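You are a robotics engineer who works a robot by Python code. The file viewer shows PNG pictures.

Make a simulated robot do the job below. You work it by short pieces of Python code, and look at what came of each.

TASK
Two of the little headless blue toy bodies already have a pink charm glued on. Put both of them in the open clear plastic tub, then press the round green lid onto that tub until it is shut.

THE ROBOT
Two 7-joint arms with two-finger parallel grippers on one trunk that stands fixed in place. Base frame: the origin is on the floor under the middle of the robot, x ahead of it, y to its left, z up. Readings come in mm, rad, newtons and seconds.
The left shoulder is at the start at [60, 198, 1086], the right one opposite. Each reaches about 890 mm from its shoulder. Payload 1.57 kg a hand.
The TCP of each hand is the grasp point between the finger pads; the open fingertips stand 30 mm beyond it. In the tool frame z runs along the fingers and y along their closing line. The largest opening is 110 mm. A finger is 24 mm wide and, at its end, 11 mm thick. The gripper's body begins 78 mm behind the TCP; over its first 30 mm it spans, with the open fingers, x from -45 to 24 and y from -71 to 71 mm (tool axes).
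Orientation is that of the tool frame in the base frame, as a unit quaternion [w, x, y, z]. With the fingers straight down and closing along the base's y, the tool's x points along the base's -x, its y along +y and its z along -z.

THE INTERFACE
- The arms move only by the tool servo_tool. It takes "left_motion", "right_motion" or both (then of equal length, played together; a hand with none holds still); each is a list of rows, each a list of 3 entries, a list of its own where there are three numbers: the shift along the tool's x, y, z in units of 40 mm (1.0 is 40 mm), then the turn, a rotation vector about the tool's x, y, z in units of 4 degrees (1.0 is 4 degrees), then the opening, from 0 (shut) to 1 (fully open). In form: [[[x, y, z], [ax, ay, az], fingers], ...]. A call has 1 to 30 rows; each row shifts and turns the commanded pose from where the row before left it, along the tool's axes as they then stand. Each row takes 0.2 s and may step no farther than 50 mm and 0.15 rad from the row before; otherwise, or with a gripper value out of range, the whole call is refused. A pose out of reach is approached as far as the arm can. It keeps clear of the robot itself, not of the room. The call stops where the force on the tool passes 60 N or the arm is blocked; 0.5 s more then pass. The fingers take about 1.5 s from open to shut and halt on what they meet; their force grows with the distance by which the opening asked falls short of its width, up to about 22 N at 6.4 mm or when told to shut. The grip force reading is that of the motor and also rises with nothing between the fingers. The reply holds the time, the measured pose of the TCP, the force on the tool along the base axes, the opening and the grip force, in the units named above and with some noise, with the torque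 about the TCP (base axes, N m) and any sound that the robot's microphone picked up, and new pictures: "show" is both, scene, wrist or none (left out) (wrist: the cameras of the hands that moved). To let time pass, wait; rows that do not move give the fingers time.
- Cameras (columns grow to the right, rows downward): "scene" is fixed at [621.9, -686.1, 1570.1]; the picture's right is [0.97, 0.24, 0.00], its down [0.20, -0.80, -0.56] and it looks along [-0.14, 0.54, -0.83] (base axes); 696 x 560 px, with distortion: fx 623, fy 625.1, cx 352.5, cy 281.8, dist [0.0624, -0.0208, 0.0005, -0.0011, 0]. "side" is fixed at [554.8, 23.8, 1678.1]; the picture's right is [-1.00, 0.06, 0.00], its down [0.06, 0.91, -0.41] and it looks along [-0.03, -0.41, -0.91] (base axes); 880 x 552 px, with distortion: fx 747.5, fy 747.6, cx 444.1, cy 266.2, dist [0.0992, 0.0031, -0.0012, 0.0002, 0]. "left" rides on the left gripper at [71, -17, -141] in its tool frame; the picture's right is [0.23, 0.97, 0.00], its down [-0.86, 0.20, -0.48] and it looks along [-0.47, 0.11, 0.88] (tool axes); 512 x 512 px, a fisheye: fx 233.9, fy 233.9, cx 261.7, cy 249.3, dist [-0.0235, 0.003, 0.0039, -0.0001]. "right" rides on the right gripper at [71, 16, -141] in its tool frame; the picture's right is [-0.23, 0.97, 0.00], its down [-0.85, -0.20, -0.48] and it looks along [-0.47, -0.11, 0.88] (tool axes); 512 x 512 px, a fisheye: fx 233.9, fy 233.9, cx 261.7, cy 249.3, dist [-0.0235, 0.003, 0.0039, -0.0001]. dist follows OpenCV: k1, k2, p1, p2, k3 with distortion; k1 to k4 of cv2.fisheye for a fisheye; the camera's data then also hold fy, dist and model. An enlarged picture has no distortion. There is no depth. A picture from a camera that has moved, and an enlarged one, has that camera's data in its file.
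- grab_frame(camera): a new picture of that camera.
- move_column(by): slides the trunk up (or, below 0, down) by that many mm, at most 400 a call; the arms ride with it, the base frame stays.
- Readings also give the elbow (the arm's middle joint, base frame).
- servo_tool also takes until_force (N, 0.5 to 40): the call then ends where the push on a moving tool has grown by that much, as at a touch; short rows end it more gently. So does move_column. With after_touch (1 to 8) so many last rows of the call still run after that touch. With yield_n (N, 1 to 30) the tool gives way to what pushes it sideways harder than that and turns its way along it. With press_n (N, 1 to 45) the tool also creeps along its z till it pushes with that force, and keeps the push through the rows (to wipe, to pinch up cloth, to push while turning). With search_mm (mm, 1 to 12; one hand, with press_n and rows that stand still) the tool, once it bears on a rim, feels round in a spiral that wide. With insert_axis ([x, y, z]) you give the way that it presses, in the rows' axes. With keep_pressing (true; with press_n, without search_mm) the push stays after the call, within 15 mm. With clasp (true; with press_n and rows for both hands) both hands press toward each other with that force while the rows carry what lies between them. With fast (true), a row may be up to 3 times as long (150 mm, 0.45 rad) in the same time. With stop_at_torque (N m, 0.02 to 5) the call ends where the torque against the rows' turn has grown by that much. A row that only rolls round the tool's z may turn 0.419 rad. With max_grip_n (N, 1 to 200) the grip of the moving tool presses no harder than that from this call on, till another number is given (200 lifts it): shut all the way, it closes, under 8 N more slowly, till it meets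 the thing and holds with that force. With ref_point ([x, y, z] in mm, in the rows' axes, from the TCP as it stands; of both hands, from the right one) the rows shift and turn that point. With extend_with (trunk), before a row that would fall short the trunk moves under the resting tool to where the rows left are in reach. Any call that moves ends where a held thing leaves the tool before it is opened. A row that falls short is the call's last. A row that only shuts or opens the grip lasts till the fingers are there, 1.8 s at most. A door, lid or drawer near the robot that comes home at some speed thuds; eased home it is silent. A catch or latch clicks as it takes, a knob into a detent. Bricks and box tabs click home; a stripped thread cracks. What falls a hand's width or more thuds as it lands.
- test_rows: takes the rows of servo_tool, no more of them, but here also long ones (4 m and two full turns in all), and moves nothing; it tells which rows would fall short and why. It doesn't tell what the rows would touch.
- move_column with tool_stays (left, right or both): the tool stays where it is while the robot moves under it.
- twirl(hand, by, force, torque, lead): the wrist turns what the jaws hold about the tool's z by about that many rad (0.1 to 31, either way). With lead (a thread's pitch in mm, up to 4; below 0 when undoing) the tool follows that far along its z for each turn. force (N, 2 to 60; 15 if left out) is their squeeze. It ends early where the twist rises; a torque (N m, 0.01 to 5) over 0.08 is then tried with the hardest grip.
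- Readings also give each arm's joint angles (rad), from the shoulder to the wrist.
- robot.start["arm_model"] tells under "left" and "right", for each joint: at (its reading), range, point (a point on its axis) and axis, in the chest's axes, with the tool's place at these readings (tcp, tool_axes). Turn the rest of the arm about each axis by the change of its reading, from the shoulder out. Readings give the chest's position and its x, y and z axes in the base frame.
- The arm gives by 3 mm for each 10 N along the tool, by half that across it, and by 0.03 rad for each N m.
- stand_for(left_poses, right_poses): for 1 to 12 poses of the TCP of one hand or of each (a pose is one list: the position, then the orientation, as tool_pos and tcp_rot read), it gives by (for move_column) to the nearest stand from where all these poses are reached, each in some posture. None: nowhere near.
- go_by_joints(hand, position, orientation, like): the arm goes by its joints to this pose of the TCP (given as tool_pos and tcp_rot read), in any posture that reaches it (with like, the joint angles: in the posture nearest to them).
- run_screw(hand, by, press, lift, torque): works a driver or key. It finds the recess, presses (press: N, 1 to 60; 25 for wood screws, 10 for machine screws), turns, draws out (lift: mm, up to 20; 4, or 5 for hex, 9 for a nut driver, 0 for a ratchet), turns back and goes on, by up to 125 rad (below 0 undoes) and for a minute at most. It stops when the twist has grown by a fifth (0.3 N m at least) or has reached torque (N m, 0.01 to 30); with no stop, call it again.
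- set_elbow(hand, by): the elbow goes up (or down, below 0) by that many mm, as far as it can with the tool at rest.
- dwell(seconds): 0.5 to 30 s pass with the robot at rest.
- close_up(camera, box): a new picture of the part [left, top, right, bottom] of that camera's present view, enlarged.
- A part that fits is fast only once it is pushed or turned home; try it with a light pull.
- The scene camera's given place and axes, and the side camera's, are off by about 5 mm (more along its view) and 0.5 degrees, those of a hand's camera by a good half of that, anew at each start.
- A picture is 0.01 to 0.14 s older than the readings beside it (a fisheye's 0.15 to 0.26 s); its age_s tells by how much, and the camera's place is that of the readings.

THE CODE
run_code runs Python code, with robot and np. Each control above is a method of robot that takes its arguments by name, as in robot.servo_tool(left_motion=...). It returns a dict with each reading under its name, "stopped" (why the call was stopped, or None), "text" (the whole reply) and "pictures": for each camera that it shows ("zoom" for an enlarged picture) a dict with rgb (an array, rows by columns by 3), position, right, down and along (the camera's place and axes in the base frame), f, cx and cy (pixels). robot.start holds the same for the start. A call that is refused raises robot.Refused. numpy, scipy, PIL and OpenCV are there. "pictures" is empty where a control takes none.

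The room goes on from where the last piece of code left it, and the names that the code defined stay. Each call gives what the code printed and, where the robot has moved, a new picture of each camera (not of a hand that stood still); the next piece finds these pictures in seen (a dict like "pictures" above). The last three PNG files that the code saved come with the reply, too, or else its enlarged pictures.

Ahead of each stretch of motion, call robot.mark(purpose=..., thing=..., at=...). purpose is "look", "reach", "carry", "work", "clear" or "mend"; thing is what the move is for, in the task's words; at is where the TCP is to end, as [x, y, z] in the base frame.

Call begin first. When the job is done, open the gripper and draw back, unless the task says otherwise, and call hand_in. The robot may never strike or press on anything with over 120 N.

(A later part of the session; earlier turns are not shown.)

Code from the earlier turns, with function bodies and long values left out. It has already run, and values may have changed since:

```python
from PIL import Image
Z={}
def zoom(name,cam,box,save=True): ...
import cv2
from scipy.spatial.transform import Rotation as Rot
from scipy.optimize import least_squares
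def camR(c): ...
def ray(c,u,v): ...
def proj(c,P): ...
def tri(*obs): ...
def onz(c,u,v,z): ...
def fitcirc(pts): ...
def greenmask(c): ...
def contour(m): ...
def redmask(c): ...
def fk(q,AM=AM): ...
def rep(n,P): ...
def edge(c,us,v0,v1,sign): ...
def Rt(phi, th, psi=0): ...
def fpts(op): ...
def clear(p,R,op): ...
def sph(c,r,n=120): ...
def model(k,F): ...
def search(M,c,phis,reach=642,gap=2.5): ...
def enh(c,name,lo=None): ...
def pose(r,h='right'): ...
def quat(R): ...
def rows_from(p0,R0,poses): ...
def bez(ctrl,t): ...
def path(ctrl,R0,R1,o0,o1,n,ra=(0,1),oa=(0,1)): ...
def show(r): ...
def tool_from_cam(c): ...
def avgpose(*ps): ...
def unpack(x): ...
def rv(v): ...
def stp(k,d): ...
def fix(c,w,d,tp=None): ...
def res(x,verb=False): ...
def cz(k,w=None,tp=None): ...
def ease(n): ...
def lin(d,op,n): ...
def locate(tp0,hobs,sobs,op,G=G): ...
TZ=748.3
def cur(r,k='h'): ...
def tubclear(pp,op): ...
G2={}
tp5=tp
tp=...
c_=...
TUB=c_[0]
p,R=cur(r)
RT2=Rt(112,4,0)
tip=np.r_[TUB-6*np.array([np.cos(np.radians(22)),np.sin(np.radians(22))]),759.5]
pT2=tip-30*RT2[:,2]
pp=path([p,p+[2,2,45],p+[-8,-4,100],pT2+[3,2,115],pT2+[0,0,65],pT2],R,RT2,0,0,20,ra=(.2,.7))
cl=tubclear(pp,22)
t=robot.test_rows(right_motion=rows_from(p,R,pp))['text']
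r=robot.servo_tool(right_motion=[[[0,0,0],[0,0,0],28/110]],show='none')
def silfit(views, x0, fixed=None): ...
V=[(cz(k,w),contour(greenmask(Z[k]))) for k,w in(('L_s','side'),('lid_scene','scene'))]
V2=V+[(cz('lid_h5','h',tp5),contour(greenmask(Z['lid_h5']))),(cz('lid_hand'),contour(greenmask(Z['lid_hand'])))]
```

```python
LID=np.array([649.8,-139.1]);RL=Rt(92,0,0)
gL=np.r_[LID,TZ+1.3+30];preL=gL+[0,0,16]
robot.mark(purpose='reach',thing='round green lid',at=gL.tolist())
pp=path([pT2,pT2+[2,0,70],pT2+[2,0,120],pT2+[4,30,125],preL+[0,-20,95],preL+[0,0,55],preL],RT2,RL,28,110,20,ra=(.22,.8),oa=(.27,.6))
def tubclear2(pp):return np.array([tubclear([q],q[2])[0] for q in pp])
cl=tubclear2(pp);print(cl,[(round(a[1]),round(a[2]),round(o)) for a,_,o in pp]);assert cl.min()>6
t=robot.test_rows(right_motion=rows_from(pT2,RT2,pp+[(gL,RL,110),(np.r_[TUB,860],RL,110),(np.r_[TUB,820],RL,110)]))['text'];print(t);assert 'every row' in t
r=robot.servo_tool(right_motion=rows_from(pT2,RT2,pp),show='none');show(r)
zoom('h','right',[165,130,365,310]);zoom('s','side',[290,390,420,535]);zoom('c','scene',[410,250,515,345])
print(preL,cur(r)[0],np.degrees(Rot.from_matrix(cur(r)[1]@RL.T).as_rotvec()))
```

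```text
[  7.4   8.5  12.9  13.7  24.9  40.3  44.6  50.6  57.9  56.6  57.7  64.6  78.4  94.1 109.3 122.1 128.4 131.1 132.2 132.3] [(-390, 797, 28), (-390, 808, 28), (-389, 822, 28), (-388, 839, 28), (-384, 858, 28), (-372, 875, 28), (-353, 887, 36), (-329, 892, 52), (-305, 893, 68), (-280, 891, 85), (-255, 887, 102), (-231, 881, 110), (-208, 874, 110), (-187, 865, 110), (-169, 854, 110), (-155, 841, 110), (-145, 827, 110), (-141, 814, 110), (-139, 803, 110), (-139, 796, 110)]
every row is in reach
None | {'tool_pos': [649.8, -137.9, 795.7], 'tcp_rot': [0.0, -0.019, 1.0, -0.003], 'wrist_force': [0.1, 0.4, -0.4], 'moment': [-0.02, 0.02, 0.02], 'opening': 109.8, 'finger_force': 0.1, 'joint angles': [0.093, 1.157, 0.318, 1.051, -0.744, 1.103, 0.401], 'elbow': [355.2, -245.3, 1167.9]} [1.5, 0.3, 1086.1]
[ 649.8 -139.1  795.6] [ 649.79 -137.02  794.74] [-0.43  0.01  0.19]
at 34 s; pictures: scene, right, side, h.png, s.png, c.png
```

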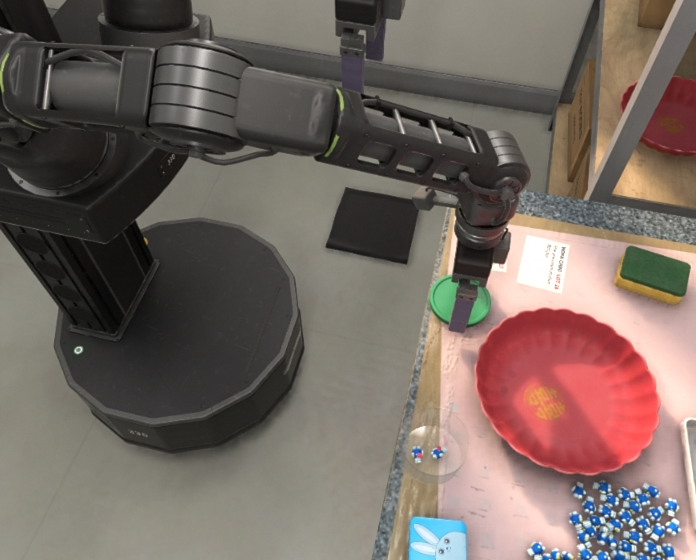

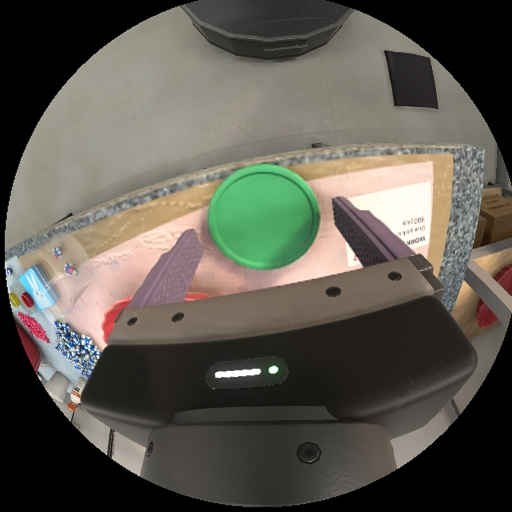

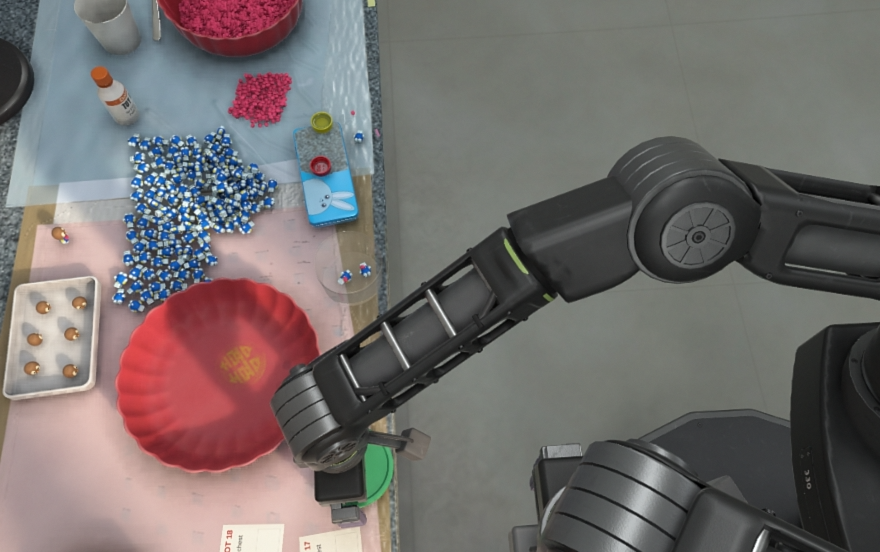

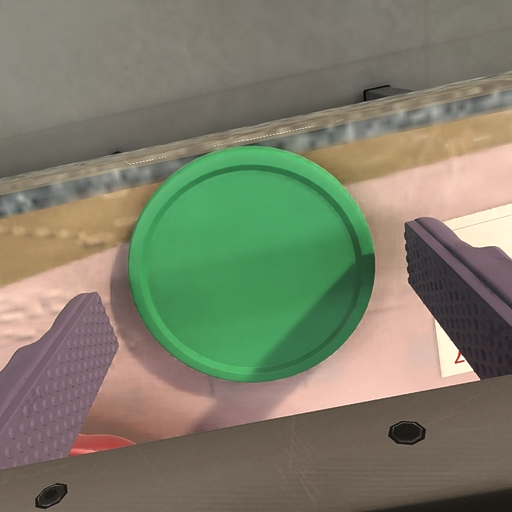

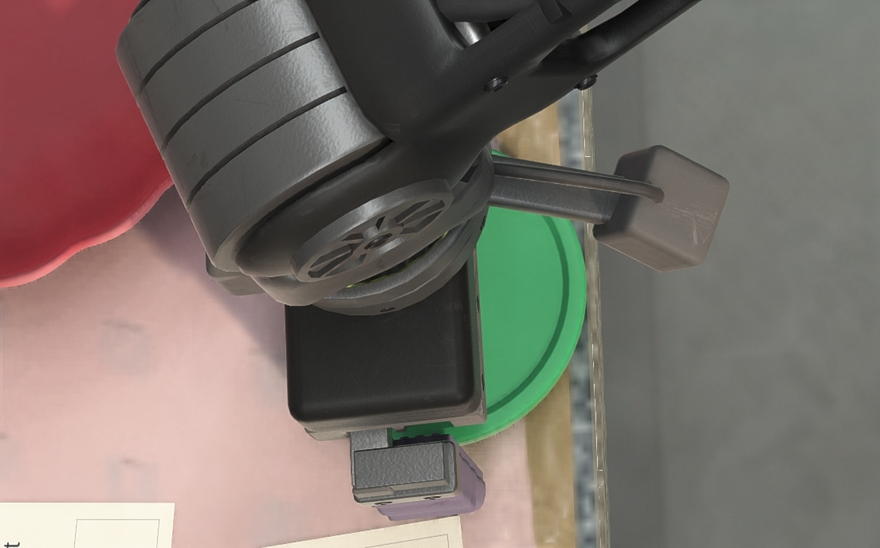

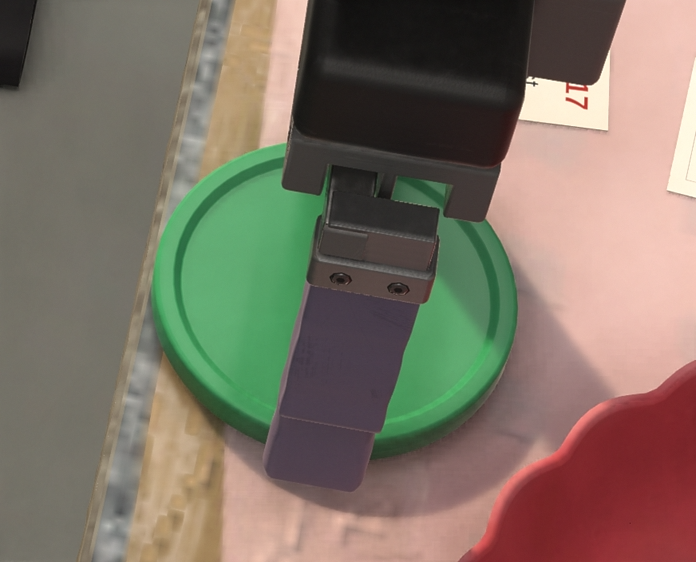

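```python
def lid_in_tool(k,r_=47.1,h=5.6):
    c=cz(k,'h',(np.zeros(3),np.eye(3)));ct=contour(greenmask(Z[k]))
    def f(x):
        t=np.linspace(0,2*np.pi,360);P=np.vstack([np.c_[x[0]+r_*np.cos(t),x[1]+r_*np.sin(t),np.full(360,z)] for z in(x[2],x[2]+h)])
        a=np.linspace(0,2*np.pi,72,endpoint=False);N=np.c_[np.cos(a),np.sin(a)]
        return (proj(c,P)@N.T).max(0)-(ct@N.T).max(0)-.3
    s=least_squares(f,[0,0,35]);return s.x,np.std(s.fun)
print(lid_in_tool('h'))
print(tool_from_cam(Z['h'])[0])
zoom('T_s','side',[308,236,390,310]);zoom('T_c','scene',[396,400,476,490])
```

```text
(array([-0.  , -0.57, 40.2 ]), np.float64(0.4324965031945518))
[ 649.79 -136.14  793.79]
at 34 s; pictures: T_s.png, T_c.png
```

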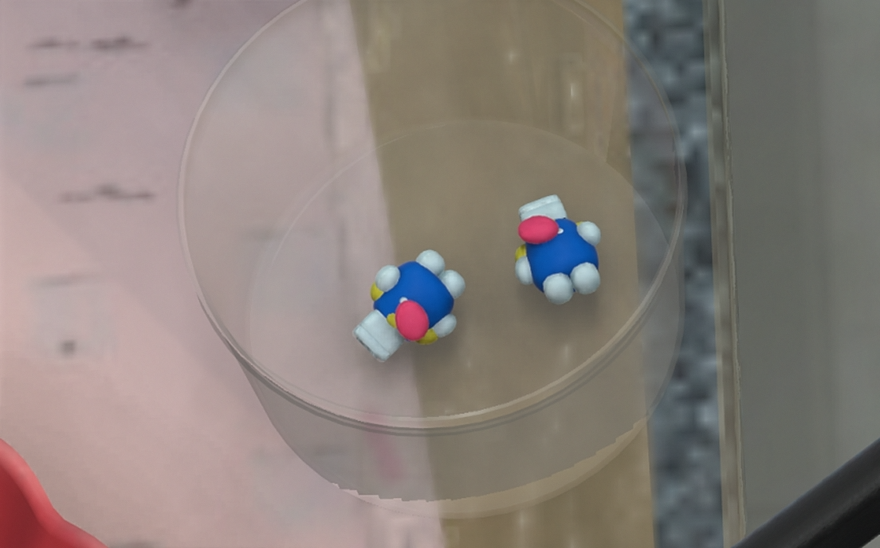

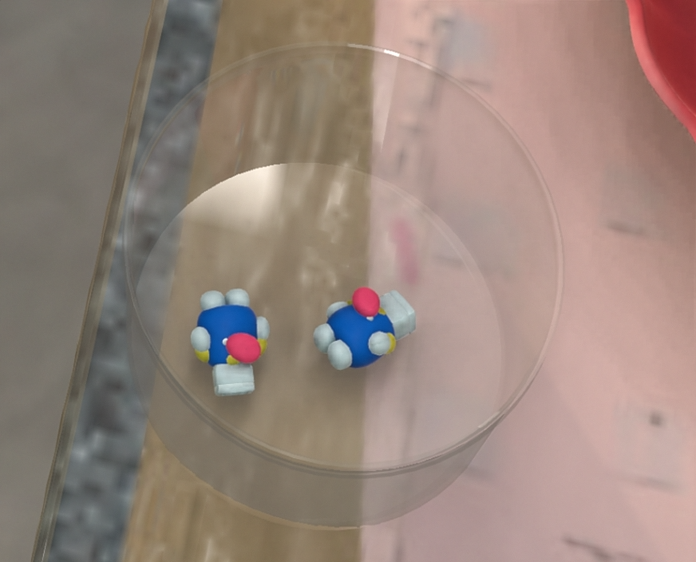

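```python
r=robot.servo_tool(right_motion=lin([0,-.5,16],110,5),until_force=4,show='none');show(r)
zoom('h','right',[165,130,365,310],save=False);print(lid_in_tool('h'))
r=robot.servo_tool(right_motion=[[[0,0,0],[0,0,0],0]],max_grip_n=20,show='none');show(r)
zoom('h','right',[165,130,365,310]);print(lid_in_tool('h'));zoom('c','scene',[410,250,515,345]);zoom('T_s','side',[305,222,395,312])
print(cur(r)[0],np.degrees(Rot.from_matrix(cur(r)[1]@RL.T).as_rotvec()))
```

```text
None | {'tool_pos': [651.4, -137.8, 779.7], 'tcp_rot': [0.0, -0.018, 1.0, -0.002], 'wrist_force': [0.5, -0.1, 2.8], 'moment': [0.19, 0.01, 0.0], 'opening': 109.8, 'finger_force': 0.1, 'joint angles': [0.098, 1.187, 0.311, 1.035, -0.745, 1.082, 0.396], 'elbow': [358.1, -244.2, 1160.6]} [1.3, 0.3, 1086.1]
(array([ 1.03, -0.69, 23.48]), np.float64(0.5149655235510786))
None | {'tool_pos': [651.5, -138.0, 779.4], 'tcp_rot': [0.0, -0.019, 1.0, 0.0], 'wrist_force': [-0.6, 0.1, 3.0], 'mean force': [0.15, 0.72, 2.82], 'moment': [-0.14, 0.01, 0.01], 'opening': 95.6, 'finger_force': 21.9, 'joint angles': [0.101, 1.187, 0.312, 1.033, -0.742, 1.08, 0.391], 'elbow': [356.0, -245.2, 1159.3]} [1.2, 0.4, 1086.1]
(array([ 0.78, -0.08, 22.83]), np.float64(0.759401207260459))
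[ 650.5  -138.27  779.23] [0.01 0.01 0.17]
at 36 s; pictures: scene, right, side, h.png, c.png, T_s.png
```

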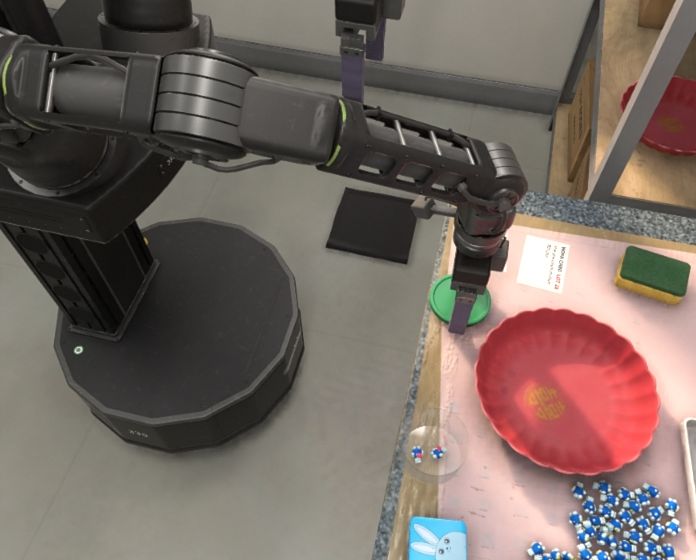

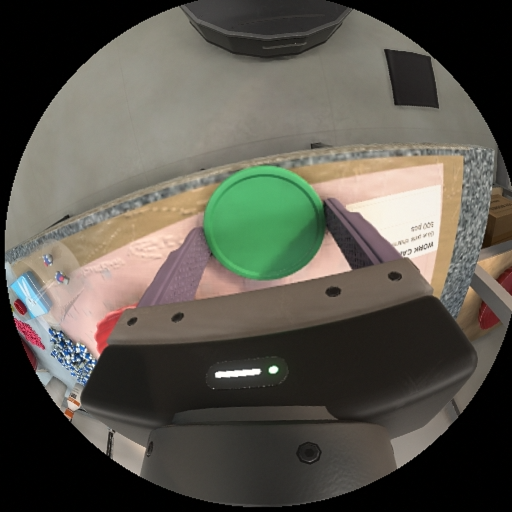

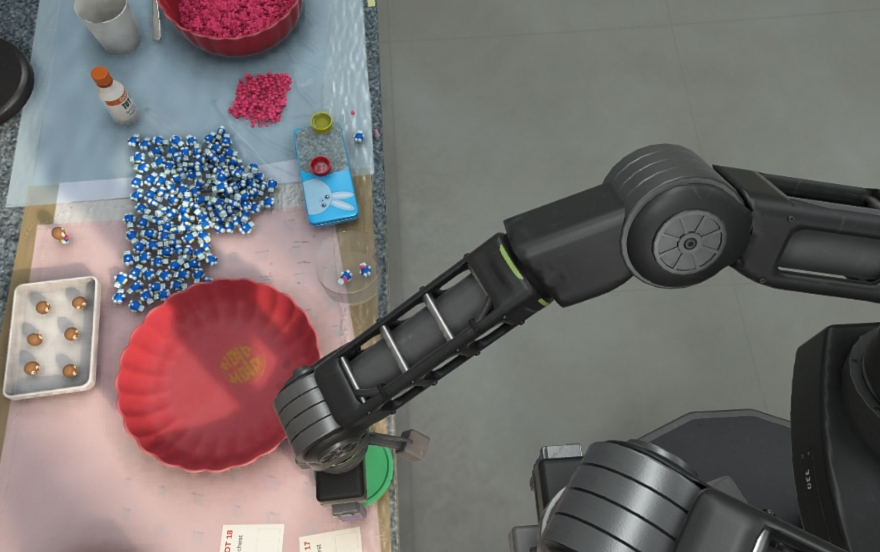

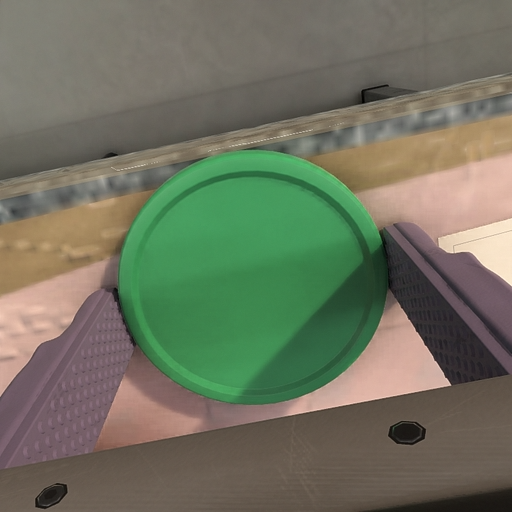

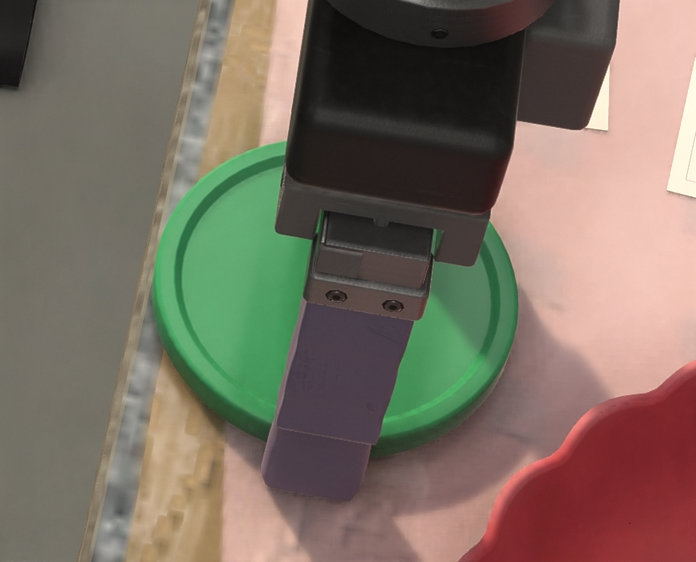

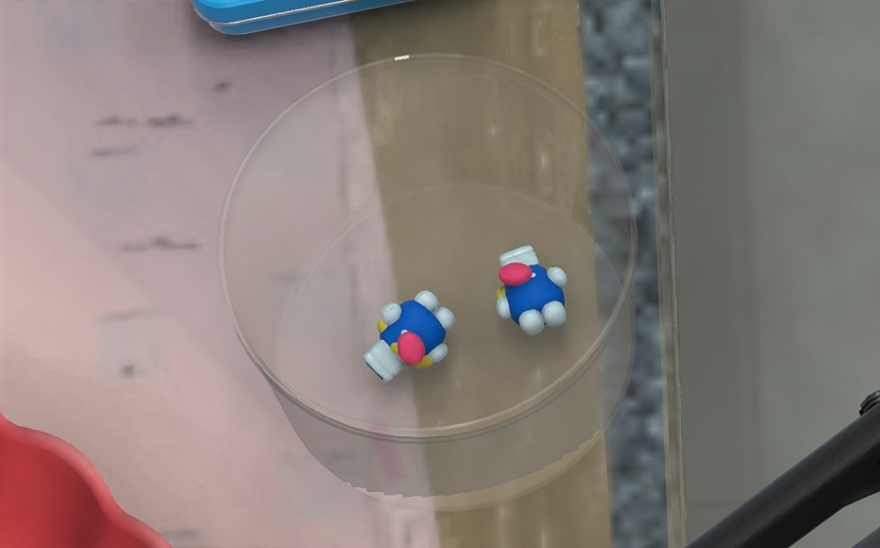

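```python
from scipy.ndimage import map_coordinates, gaussian_filter
from scipy.optimize import minimize
Z['lid_grip']=Z['h'];tpL=cur(r)
def ridge(k,s=1.6):
    g=Z[k]['rgb'].astype(float).mean(2);return np.clip(gaussian_filter(g,s)-gaussian_filter(g,s*3),-5,5)
TV=[(cz('T_s','side'),ridge('T_s')),(cz('T_c','scene'),ridge('T_c'))]
tt=np.linspace(0,2*np.pi,400,endpoint=False)
def circ(x):return np.c_[x[0]+x[3]*np.cos(tt),x[1]+x[3]*np.sin(tt),np.full(400,x[2])]
def sc(x,V):return -sum(map_coordinates(im,proj(c,circ(x)).T[::-1],order=1).mean() for c,im in V)
rng=np.random.default_rng(0)
def opt(f,x0,s):
    o=[]
    for i in range(25):
        x=np.array(x0)+rng.normal(size=len(x0))*s;o.append(minimize(f,x,method='Nelder-Mead',options=dict(initial_simplex=x+np.vstack([np.zeros(len(x)),np.eye(len(x))*.5]))))
    return min(o,key=lambda a:a.fun)
b=opt(lambda x:sc(x,TV),[648,-386.8,804.5,44],.7);print(b.x,b.fun);TR=b.x
for v in TV:
    q=opt(lambda x:sc([x[0],x[1],TR[2],x[2]],[v]),[TR[0],TR[1],TR[3]],.5);print(q.x,q.fun)
for (c,_),k in zip(TV,('T_s','T_c')):
    im=Z[k]['rgb'].copy()
    for u,v in proj(c,circ(TR))[::8]:cv2.circle(im,(int(round(u)),int(round(v))),1,(255,0,0),-1)
    Image.fromarray(im).save(k+'_o.png')
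```

```text
[ 648.6  -387.07  805.49   43.44] -6.314369326437788
[ 648.74 -387.01   43.48] -3.5868228345771045
[ 648.49 -387.06   43.41] -2.9474369926104247
at 36 s; pictures: T_s_o.png, T_c_o.png
```

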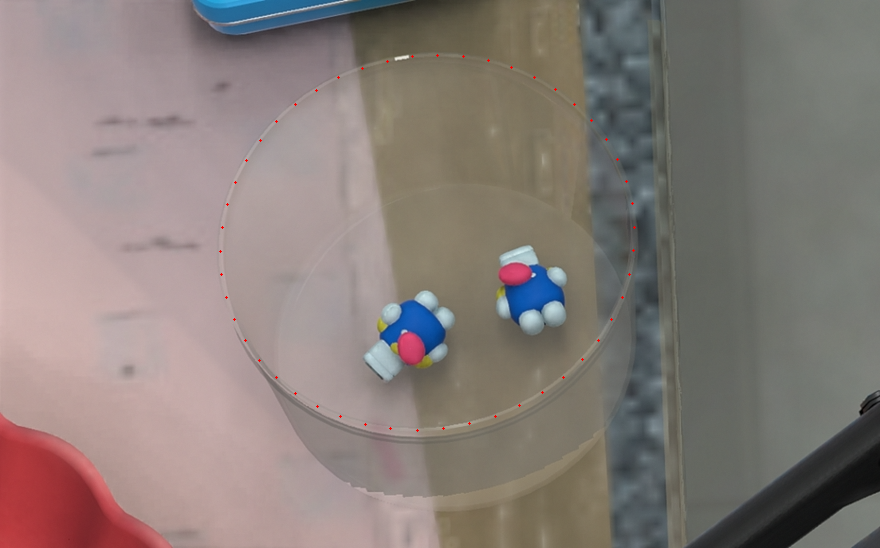

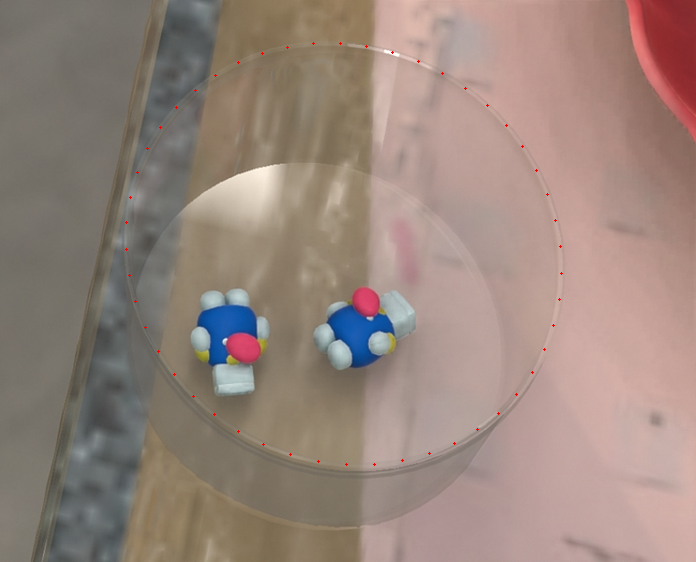

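```python
TUB=TR[:2].copy()
p=gL+[0,-.5,0];hov=np.r_[TUB+[.5,0],843.5]
robot.mark(purpose='carry',thing='round green lid',at=[float(hov[0]),float(hov[1]),834.0])
pp=path([p,p+[0,0,60],p+[0,-15,105],hov+[0,60,45],hov+[0,0,35],hov],RL,RL,0,0,18)
print([(round(a[1]),round(a[2])) for a,_,o in pp])
r=robot.servo_tool(right_motion=rows_from(p,RL,pp),show='none');show(r)
zoom('h','right',[165,130,365,310]);print(lid_in_tool('h'));zoom('s','side',[295,205,405,315]);zoom('c','scene',[390,400,485,495])
print(hov,cur(r)[0],np.degrees(Rot.from_matrix(cur(r)[1]@RL.T).as_rotvec()))
```

```text
[(-140, 787), (-140, 798), (-143, 811), (-150, 826), (-162, 841), (-179, 852), (-199, 861), (-222, 868), (-244, 873), (-268, 875), (-291, 877), (-313, 876), (-333, 875), (-352, 872), (-368, 867), (-380, 859), (-386, 851), (-387, 844)]
None | {'tool_pos': [649.4, -386.8, 844.1], 'tcp_rot': [0.0, -0.017, 1.0, -0.003], 'wrist_force': [-0.2, -0.4, 0.1], 'moment': [-0.01, -0.02, 0.02], 'opening': 95.6, 'finger_force': 22.1, 'joint angles': [0.443, 1.047, 0.367, 0.843, -0.698, 1.255, -0.089], 'elbow': [325.3, -343.7, 1166.3]} [2.4, -1.5, 1085.9]
(array([ 0.28, -0.19, 23.7 ]), np.float64(1.067719079216389))
[ 649.1  -387.07  843.5 ] [ 649.19 -386.37  843.52] [-0.31 -0.03  0.03]
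at 40 s; pictures: scene, right, side, h.png, s.png, c.png
```

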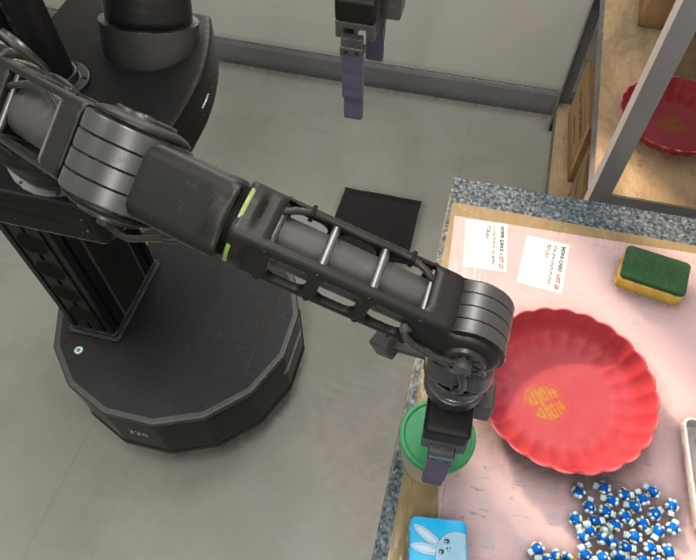

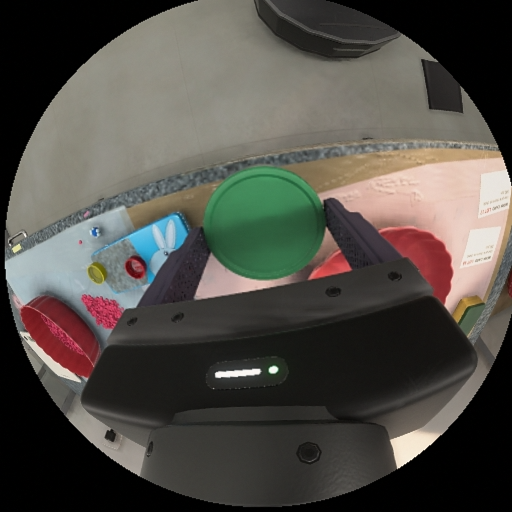

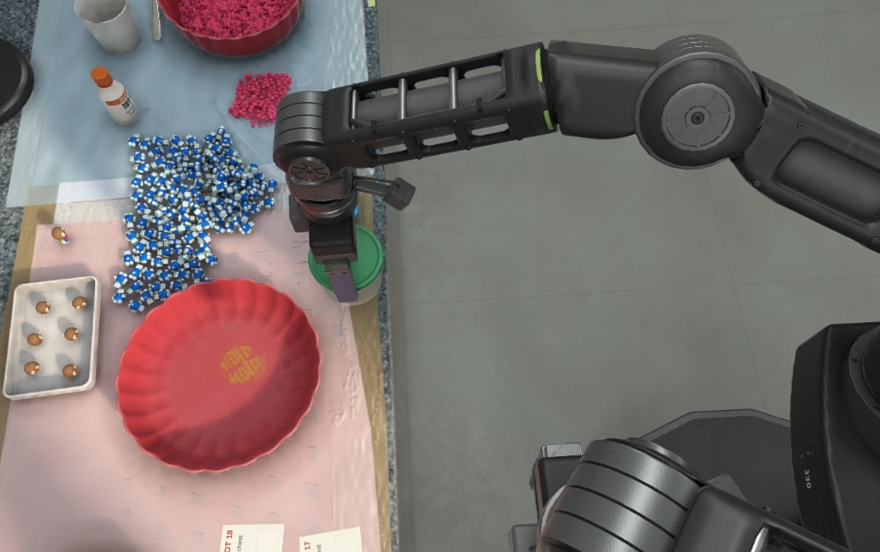

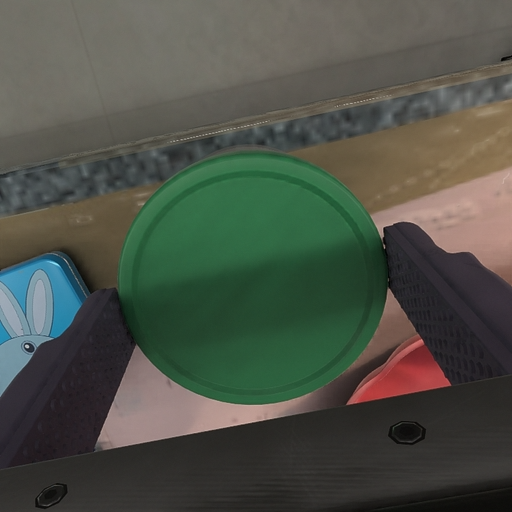

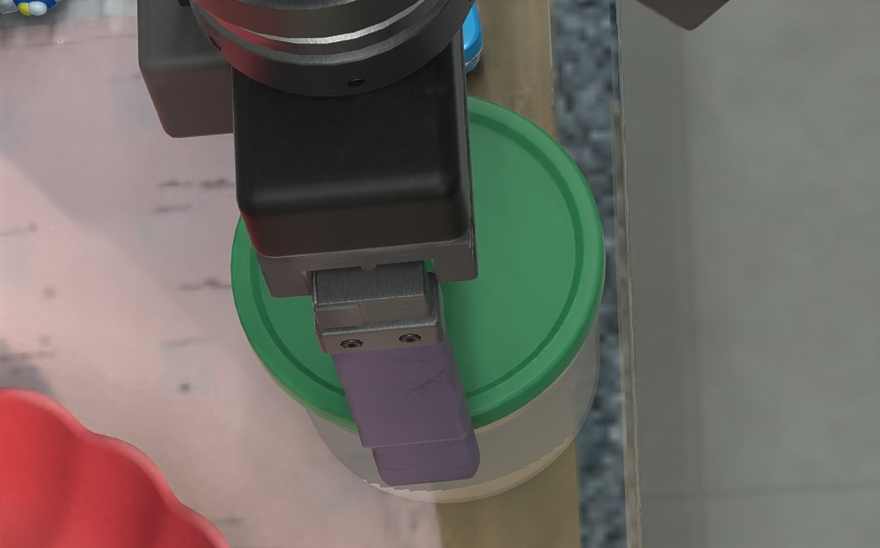

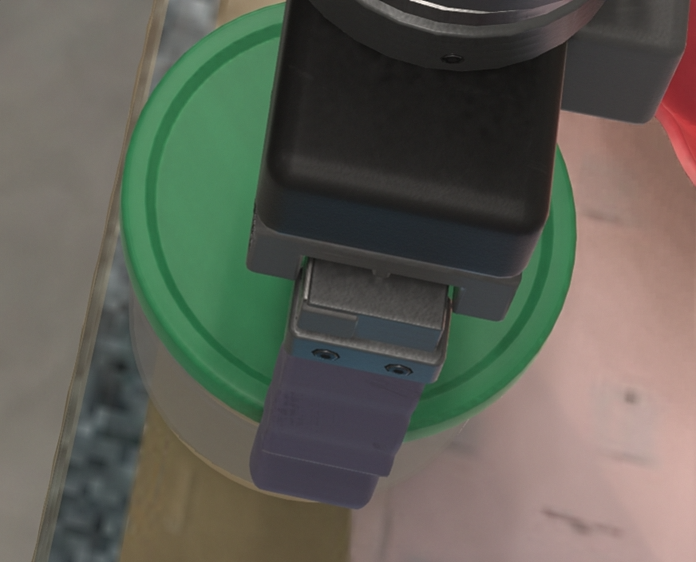

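```python
def gm2(c):
    im=cv2.GaussianBlur(c['rgb'].astype(np.float32),(0,0),.8);m=((im[...,1]-im[...,0]>20)&(im[...,1]-im[...,2]>10)).astype(np.uint8)
    return cv2.morphologyEx(m,cv2.MORPH_OPEN,np.ones((3,3),np.uint8))
def lidfit(views,x0,tilt=False,rh=None):
    a=np.linspace(0,2*np.pi,120,endpoint=False);N=np.c_[np.cos(a),np.sin(a)];t=np.linspace(0,2*np.pi,360)
    sup=[(np.argwhere(gm2(c))[:,::-1]@N.T).max(0) for c in views]
    def f(x):
        o=[];r_,h=(x[3],x[4]) if rh is None else rh
        P=np.vstack([np.c_[r_*np.cos(t),r_*np.sin(t),np.full(360,z)] for z in(-h/2,h/2)])
        P=P@rv([x[5],x[6],0]).T+x[:3]
        for c,s in zip(views,sup):o+=list(((proj(c,P)@N.T).max(0)-s-.3)*np.linalg.norm(x[:3]-c['position'])/c['f'])
        return np.r_[o,x[5:]*(.01 if tilt else 1000)]
    s=least_squares(f,list(x0)+[47.2,6.5,0,0],loss='cauchy',f_scale=.5);s=least_squares(f,s.x,loss='arctan',f_scale=.25)
    return s.x,np.mean(np.abs(s.fun)<.3)
V0=[cz('L_s','side'),cz('lid_scene','scene')]
print('table',lidfit(V0,[650,-139,754]),lidfit(V0,[650,-139,754],True))
V=[cz('s','side'),cz('c','scene')]
print(lidfit(V,[648.6,-387,818]),lidfit(V,[648.6,-387,818],True),TUB)
# has the tub moved? compare its foot in the side view
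def remap(a,b):
    A,B=Z[a],Z[b];s=B['f']/A['f'];M=np.array([[s,0,B['cx']-s*A['cx']],[0,s,B['cy']-s*A['cy']]]);return cv2.warpAffine(A['rgb'],M,B['rgb'].shape[1::-1])
Image.fromarray(np.vstack([np.hstack([remap('T_s','s')[300:520,250:650],Z['s']['rgb'][300:520,250:650]]),np.hstack([remap('T_c','c')[300:520,100:500],Z['c']['rgb'][300:520,100:500]])])).save('cmp.png')
```

```text
table (array([ 649.92, -139.26,  753.32,   47.13,    6.85,    0.  ,    0.  ]), np.float64(0.9256198347107438)) (array([ 649.93, -139.32,  753.43,   47.22,    5.67,    0.7 ,   -0.05]), np.float64(0.9173553719008265))
(array([ 649.69, -386.71,  817.56,   47.03,    7.22,   -0.  ,   -0.  ]), np.float64(0.6611570247933884)) (array([ 649.69, -386.72,  817.69,   47.02,    7.33,   -0.05,   -0.61]), np.float64(0.6818181818181818)) [ 648.6  -387.07]
at 40 s; pictures: cmp.png
```

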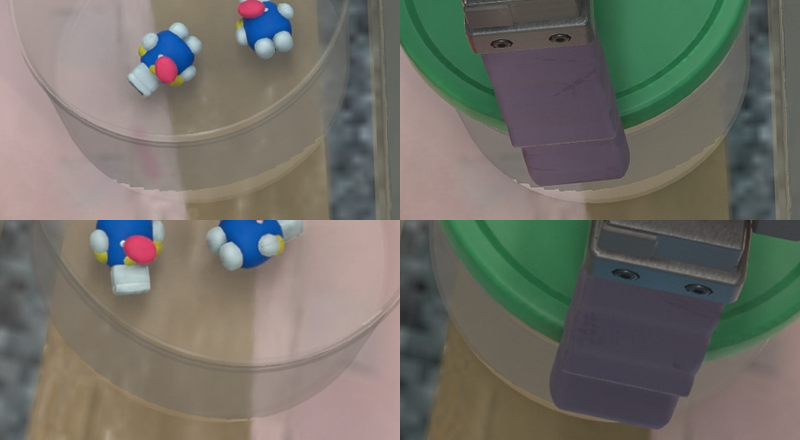

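```python
d=RL.T@np.array([-1.15,-.35,0])
rows=[[[d[0]/80,d[1]/80,2.5/40],[0,0,0],0]]*2+[[[0,0,1.5/40],[0,0,0],0]]*10
r=robot.servo_tool(right_motion=rows,until_force=4,show='none');show(r)
zoom('h','right',[165,130,365,310]);zoom('s','side',[295,205,405,315]);zoom('c','scene',[390,400,485,495])
V=[cz('s','side'),cz('c','scene')]
print(lidfit(V,[648.6,-387,806]),lidfit(V,[648.6,-387,806],True),TUB,cur(r)[0]);print([l for l in r['text'].split('\n') if not l.startswith(('left','right','chest','trunk'))])
```

```text
stopped in row 9 (right hand): the force on the tool changed by as much as was asked; the commanded pose now lies on the row's line, as far along as the tool got | {'tool_pos': [648.9, -387.6, 831.8], 'tcp_rot': [0.0, -0.017, 1.0, -0.002], 'wrist_force': [0.0, 0.3, 2.0], 'moment': [0.03, 0.01, 0.01], 'opening': 95.6, 'finger_force': 21.6, 'joint angles': [0.449, 1.059, 0.36, 0.852, -0.698, 1.232, -0.089], 'elbow': [321.4, -346.1, 1163.0]} [2.2, -1.4, 1085.9]
(array([ 648.4 , -386.95,  805.96,   47.06,    7.16,   -0.  ,   -0.  ]), np.float64(0.6942148760330579)) (array([ 648.4 , -386.96,  806.08,   47.04,    7.26,   -0.05,   -0.61]), np.float64(0.7107438016528925)) [ 648.6  -387.07] [ 648.35 -387.05  831.85]
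['clock: 42.6', "stopped in row 9 (right hand): the force on the tool changed by as much as was asked; the commanded pose now lies on the row's line, as far along as the tool got"]
at 43 s; pictures: scene, right, side, h.png, s.png, c.png
```

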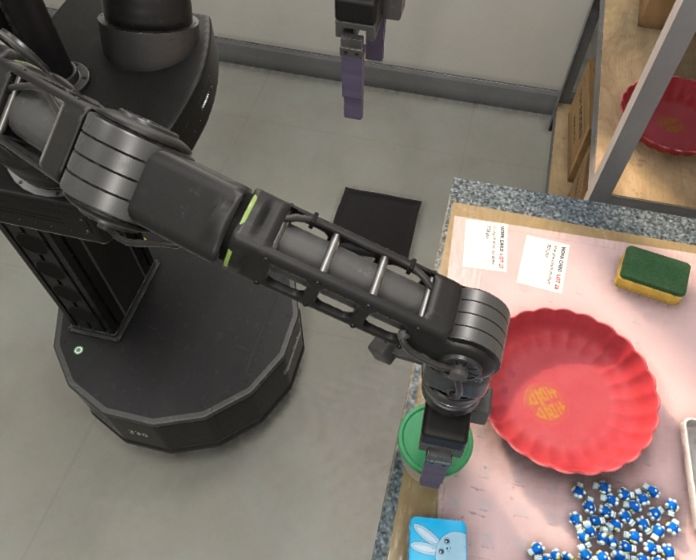

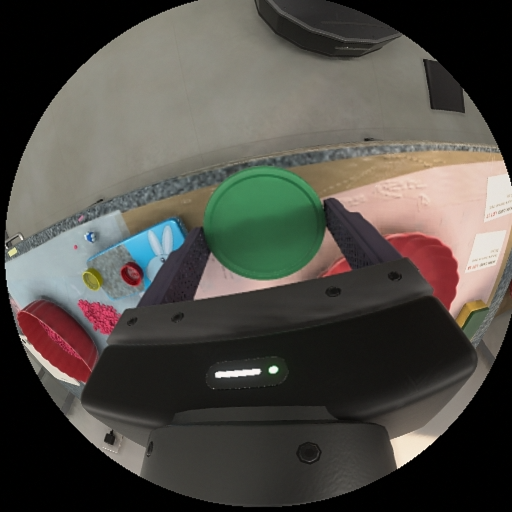

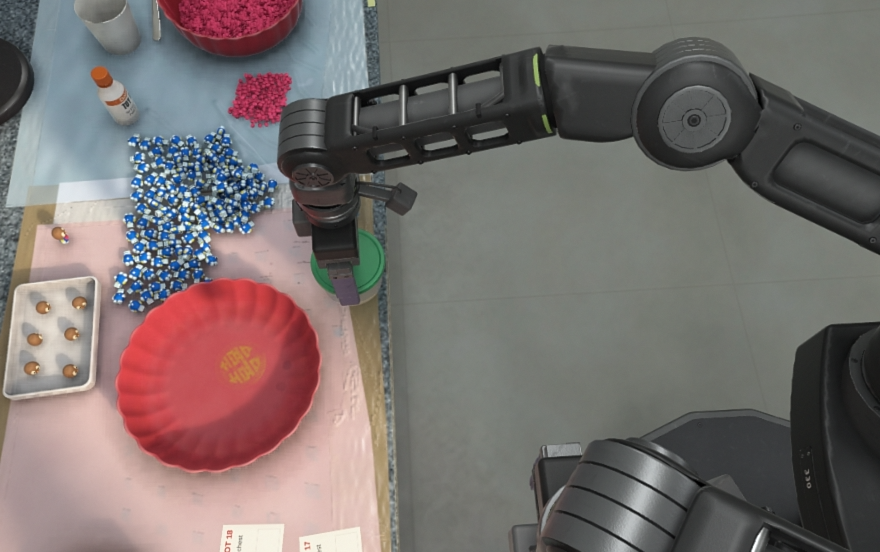

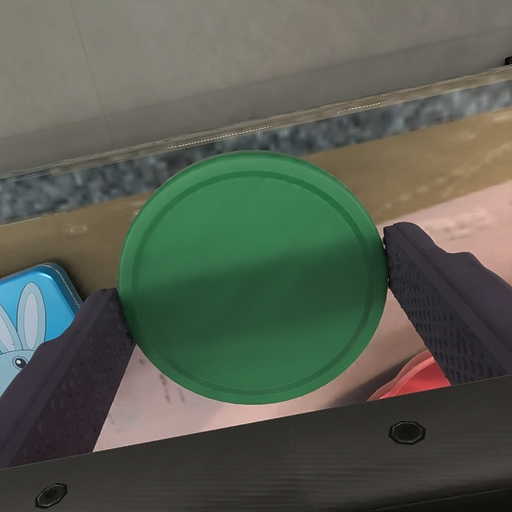

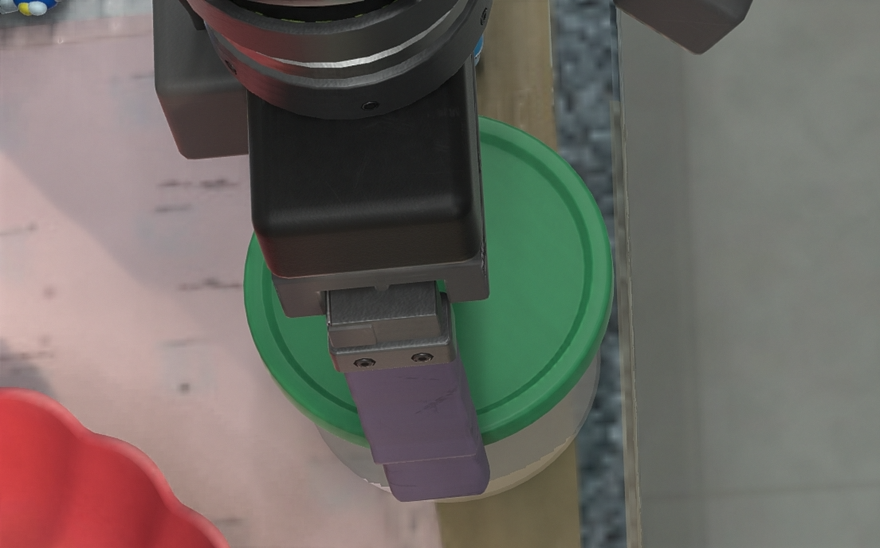

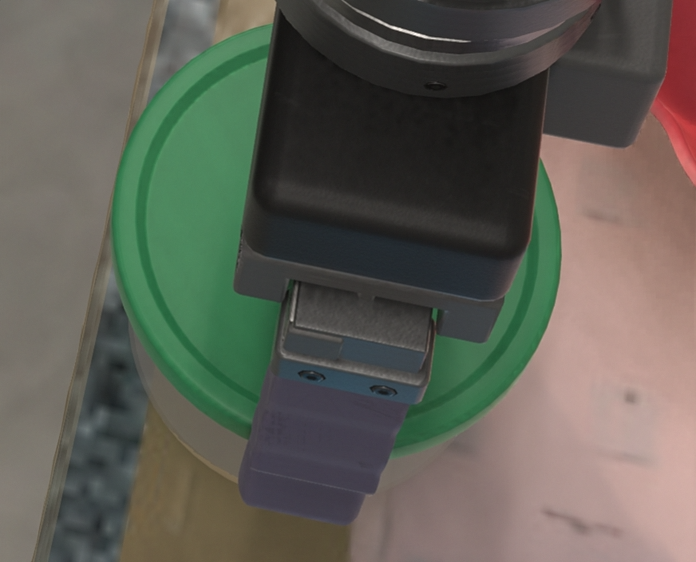

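```python
robot.mark(purpose='work',thing='round green lid on the clear plastic tub',at=[648.6,-387.1,828.0])
def extra(r):print([l for l in r['text'].split('\n') if not l.startswith(('left','right','chest','trunk'))])
def look(r):
    zoom('h','right',[165,130,365,310]);zoom('s','side',[295,205,405,315]);zoom('c','scene',[390,400,485,495])
    V=[cz('s','side'),cz('c','scene')]
    print(lidfit(V,[648.6,-387,804]),lidfit(V,[648.6,-387,804],True),TUB,cur(r)[0],lid_in_tool('h'));extra(r)
r=robot.servo_tool(right_motion=[[[0,0,1.2/40],[0,0,0],0]]*11,until_force=28,show='none');show(r);look(r)
```

```text
None | {'tool_pos': [649.8, -387.4, 832.0], 'tcp_rot': [0.002, -0.018, 1.0, -0.002], 'wrist_force': [-1.7, -2.1, 21.5], 'moment': [0.1, 0.13, 0.03], 'opening': 95.6, 'finger_force': 21.9, 'joint angles': [0.447, 1.073, 0.358, 0.834, -0.698, 1.232, -0.093], 'elbow': [323.5, -345.2, 1158.4]} [0.2, -0.9, 1086.8]
(array([ 648.83, -387.03,  804.41,   47.03,    7.32,   -0.  ,   -0.  ]), np.float64(0.6983471074380165)) (array([ 648.82, -387.05,  804.54,   47.02,    7.42,   -0.07,   -0.66]), np.float64(0.7107438016528925)) [ 648.6  -387.07] [ 648.97 -387.42  831.28] (array([ 0.38, -0.24, 23.6 ]), np.float64(0.9887268436188489))
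['clock: 44.9', 'heard: snap']
at 45 s; pictures: scene, side, h.png, s.png, c.png
```

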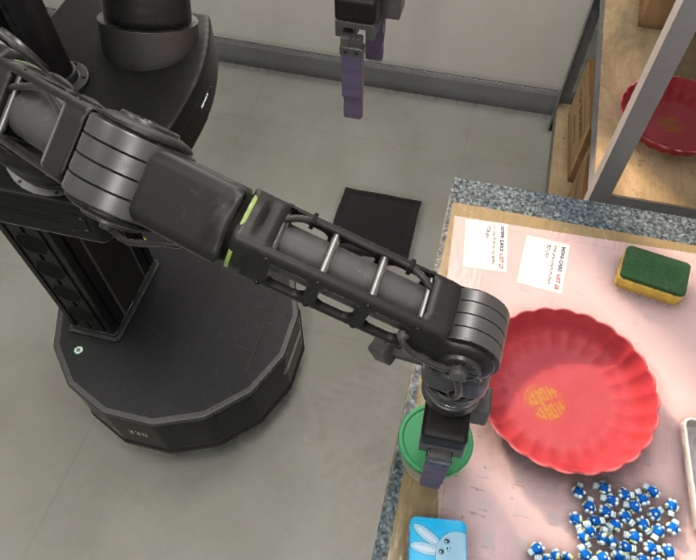

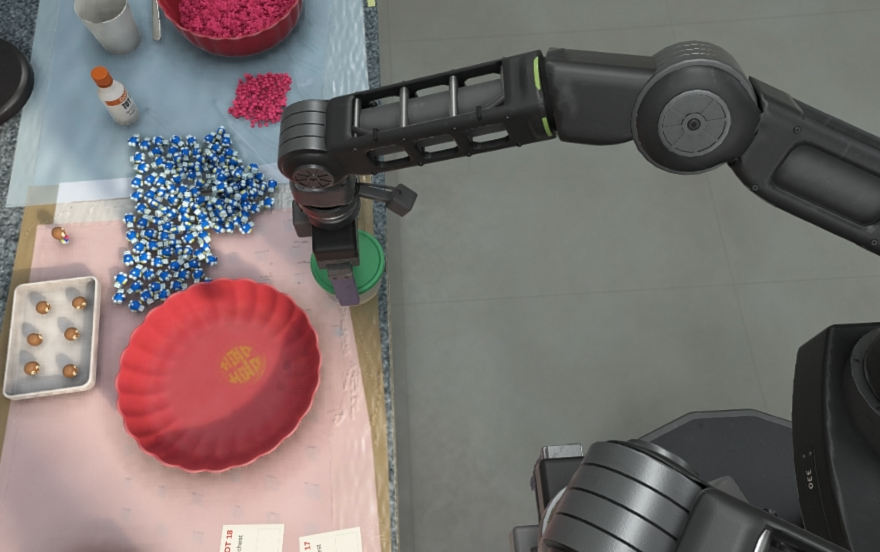

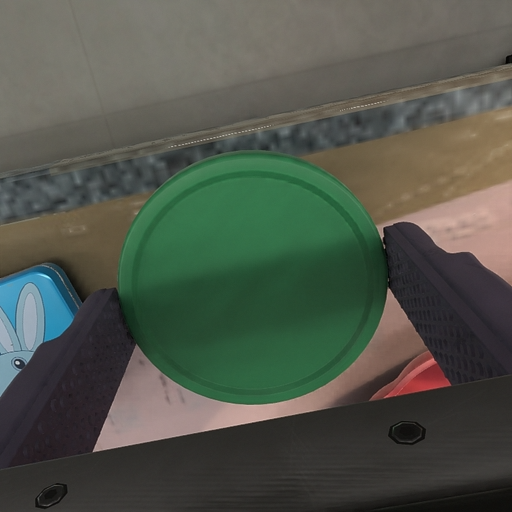

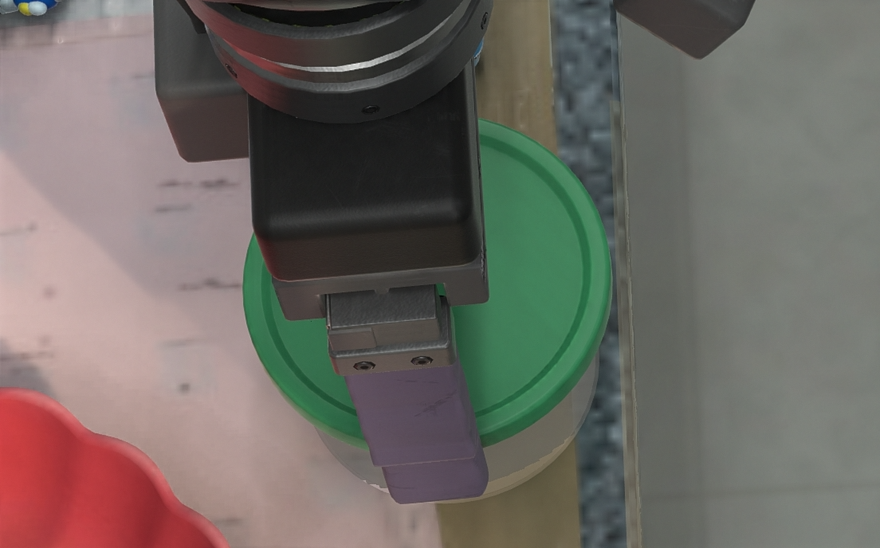

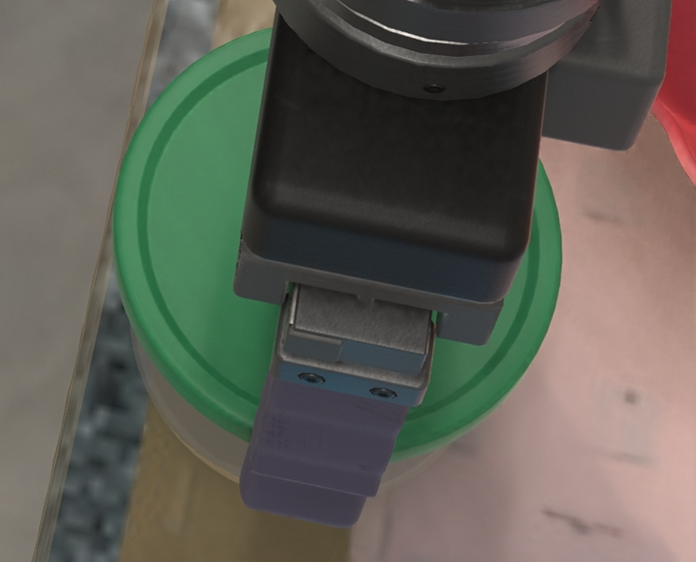

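```python
Z['s_home']=Z['s'];Z['c_home']=Z['c']
robot.mark(purpose='work',thing='round green lid on the clear plastic tub (light pull)',at=[648.6,-387.1,836.0])
r=robot.servo_tool(right_motion=lin([0,0,-17],0,6),show='none');show(r);look(r)
Image.fromarray(np.vstack([np.hstack([Z['s_home']['rgb'][300:520,250:650],Z['s']['rgb'][300:520,250:650]]),np.hstack([Z['c_home']['rgb'][300:520,100:500],Z['c']['rgb'][300:520,100:500]])])).resize((1400,770),Image.LANCZOS).save('cmp.png')
```

```text
None | {'tool_pos': [648.7, -387.9, 836.7], 'tcp_rot': [0.0, -0.018, 1.0, -0.003], 'wrist_force': [0.0, 0.7, -0.2], 'moment': [-0.02, -0.01, 0.01], 'opening': 95.6, 'finger_force': 21.9, 'joint angles': [0.443, 1.052, 0.354, 0.853, -0.693, 1.237, -0.089], 'elbow': [323.5, -345.4, 1162.1]} [1.3, -0.5, 1084.9]
(array([ 648.54, -386.7 ,  810.05,   47.03,    7.4 ,   -0.  ,   -0.  ]), np.float64(0.7066115702479339)) (array([ 648.54, -386.72,  810.12,   47.03,    7.39,   -0.14,   -0.4 ]), np.float64(0.7066115702479339)) [ 648.6  -387.07] [ 648.98 -386.79  836.22] (array([ 0.35, -0.22, 23.67]), np.float64(1.0098641337121343))
['clock: 46.6']
at 47 s; pictures: scene, right, side, s.png, c.png, cmp.png
```

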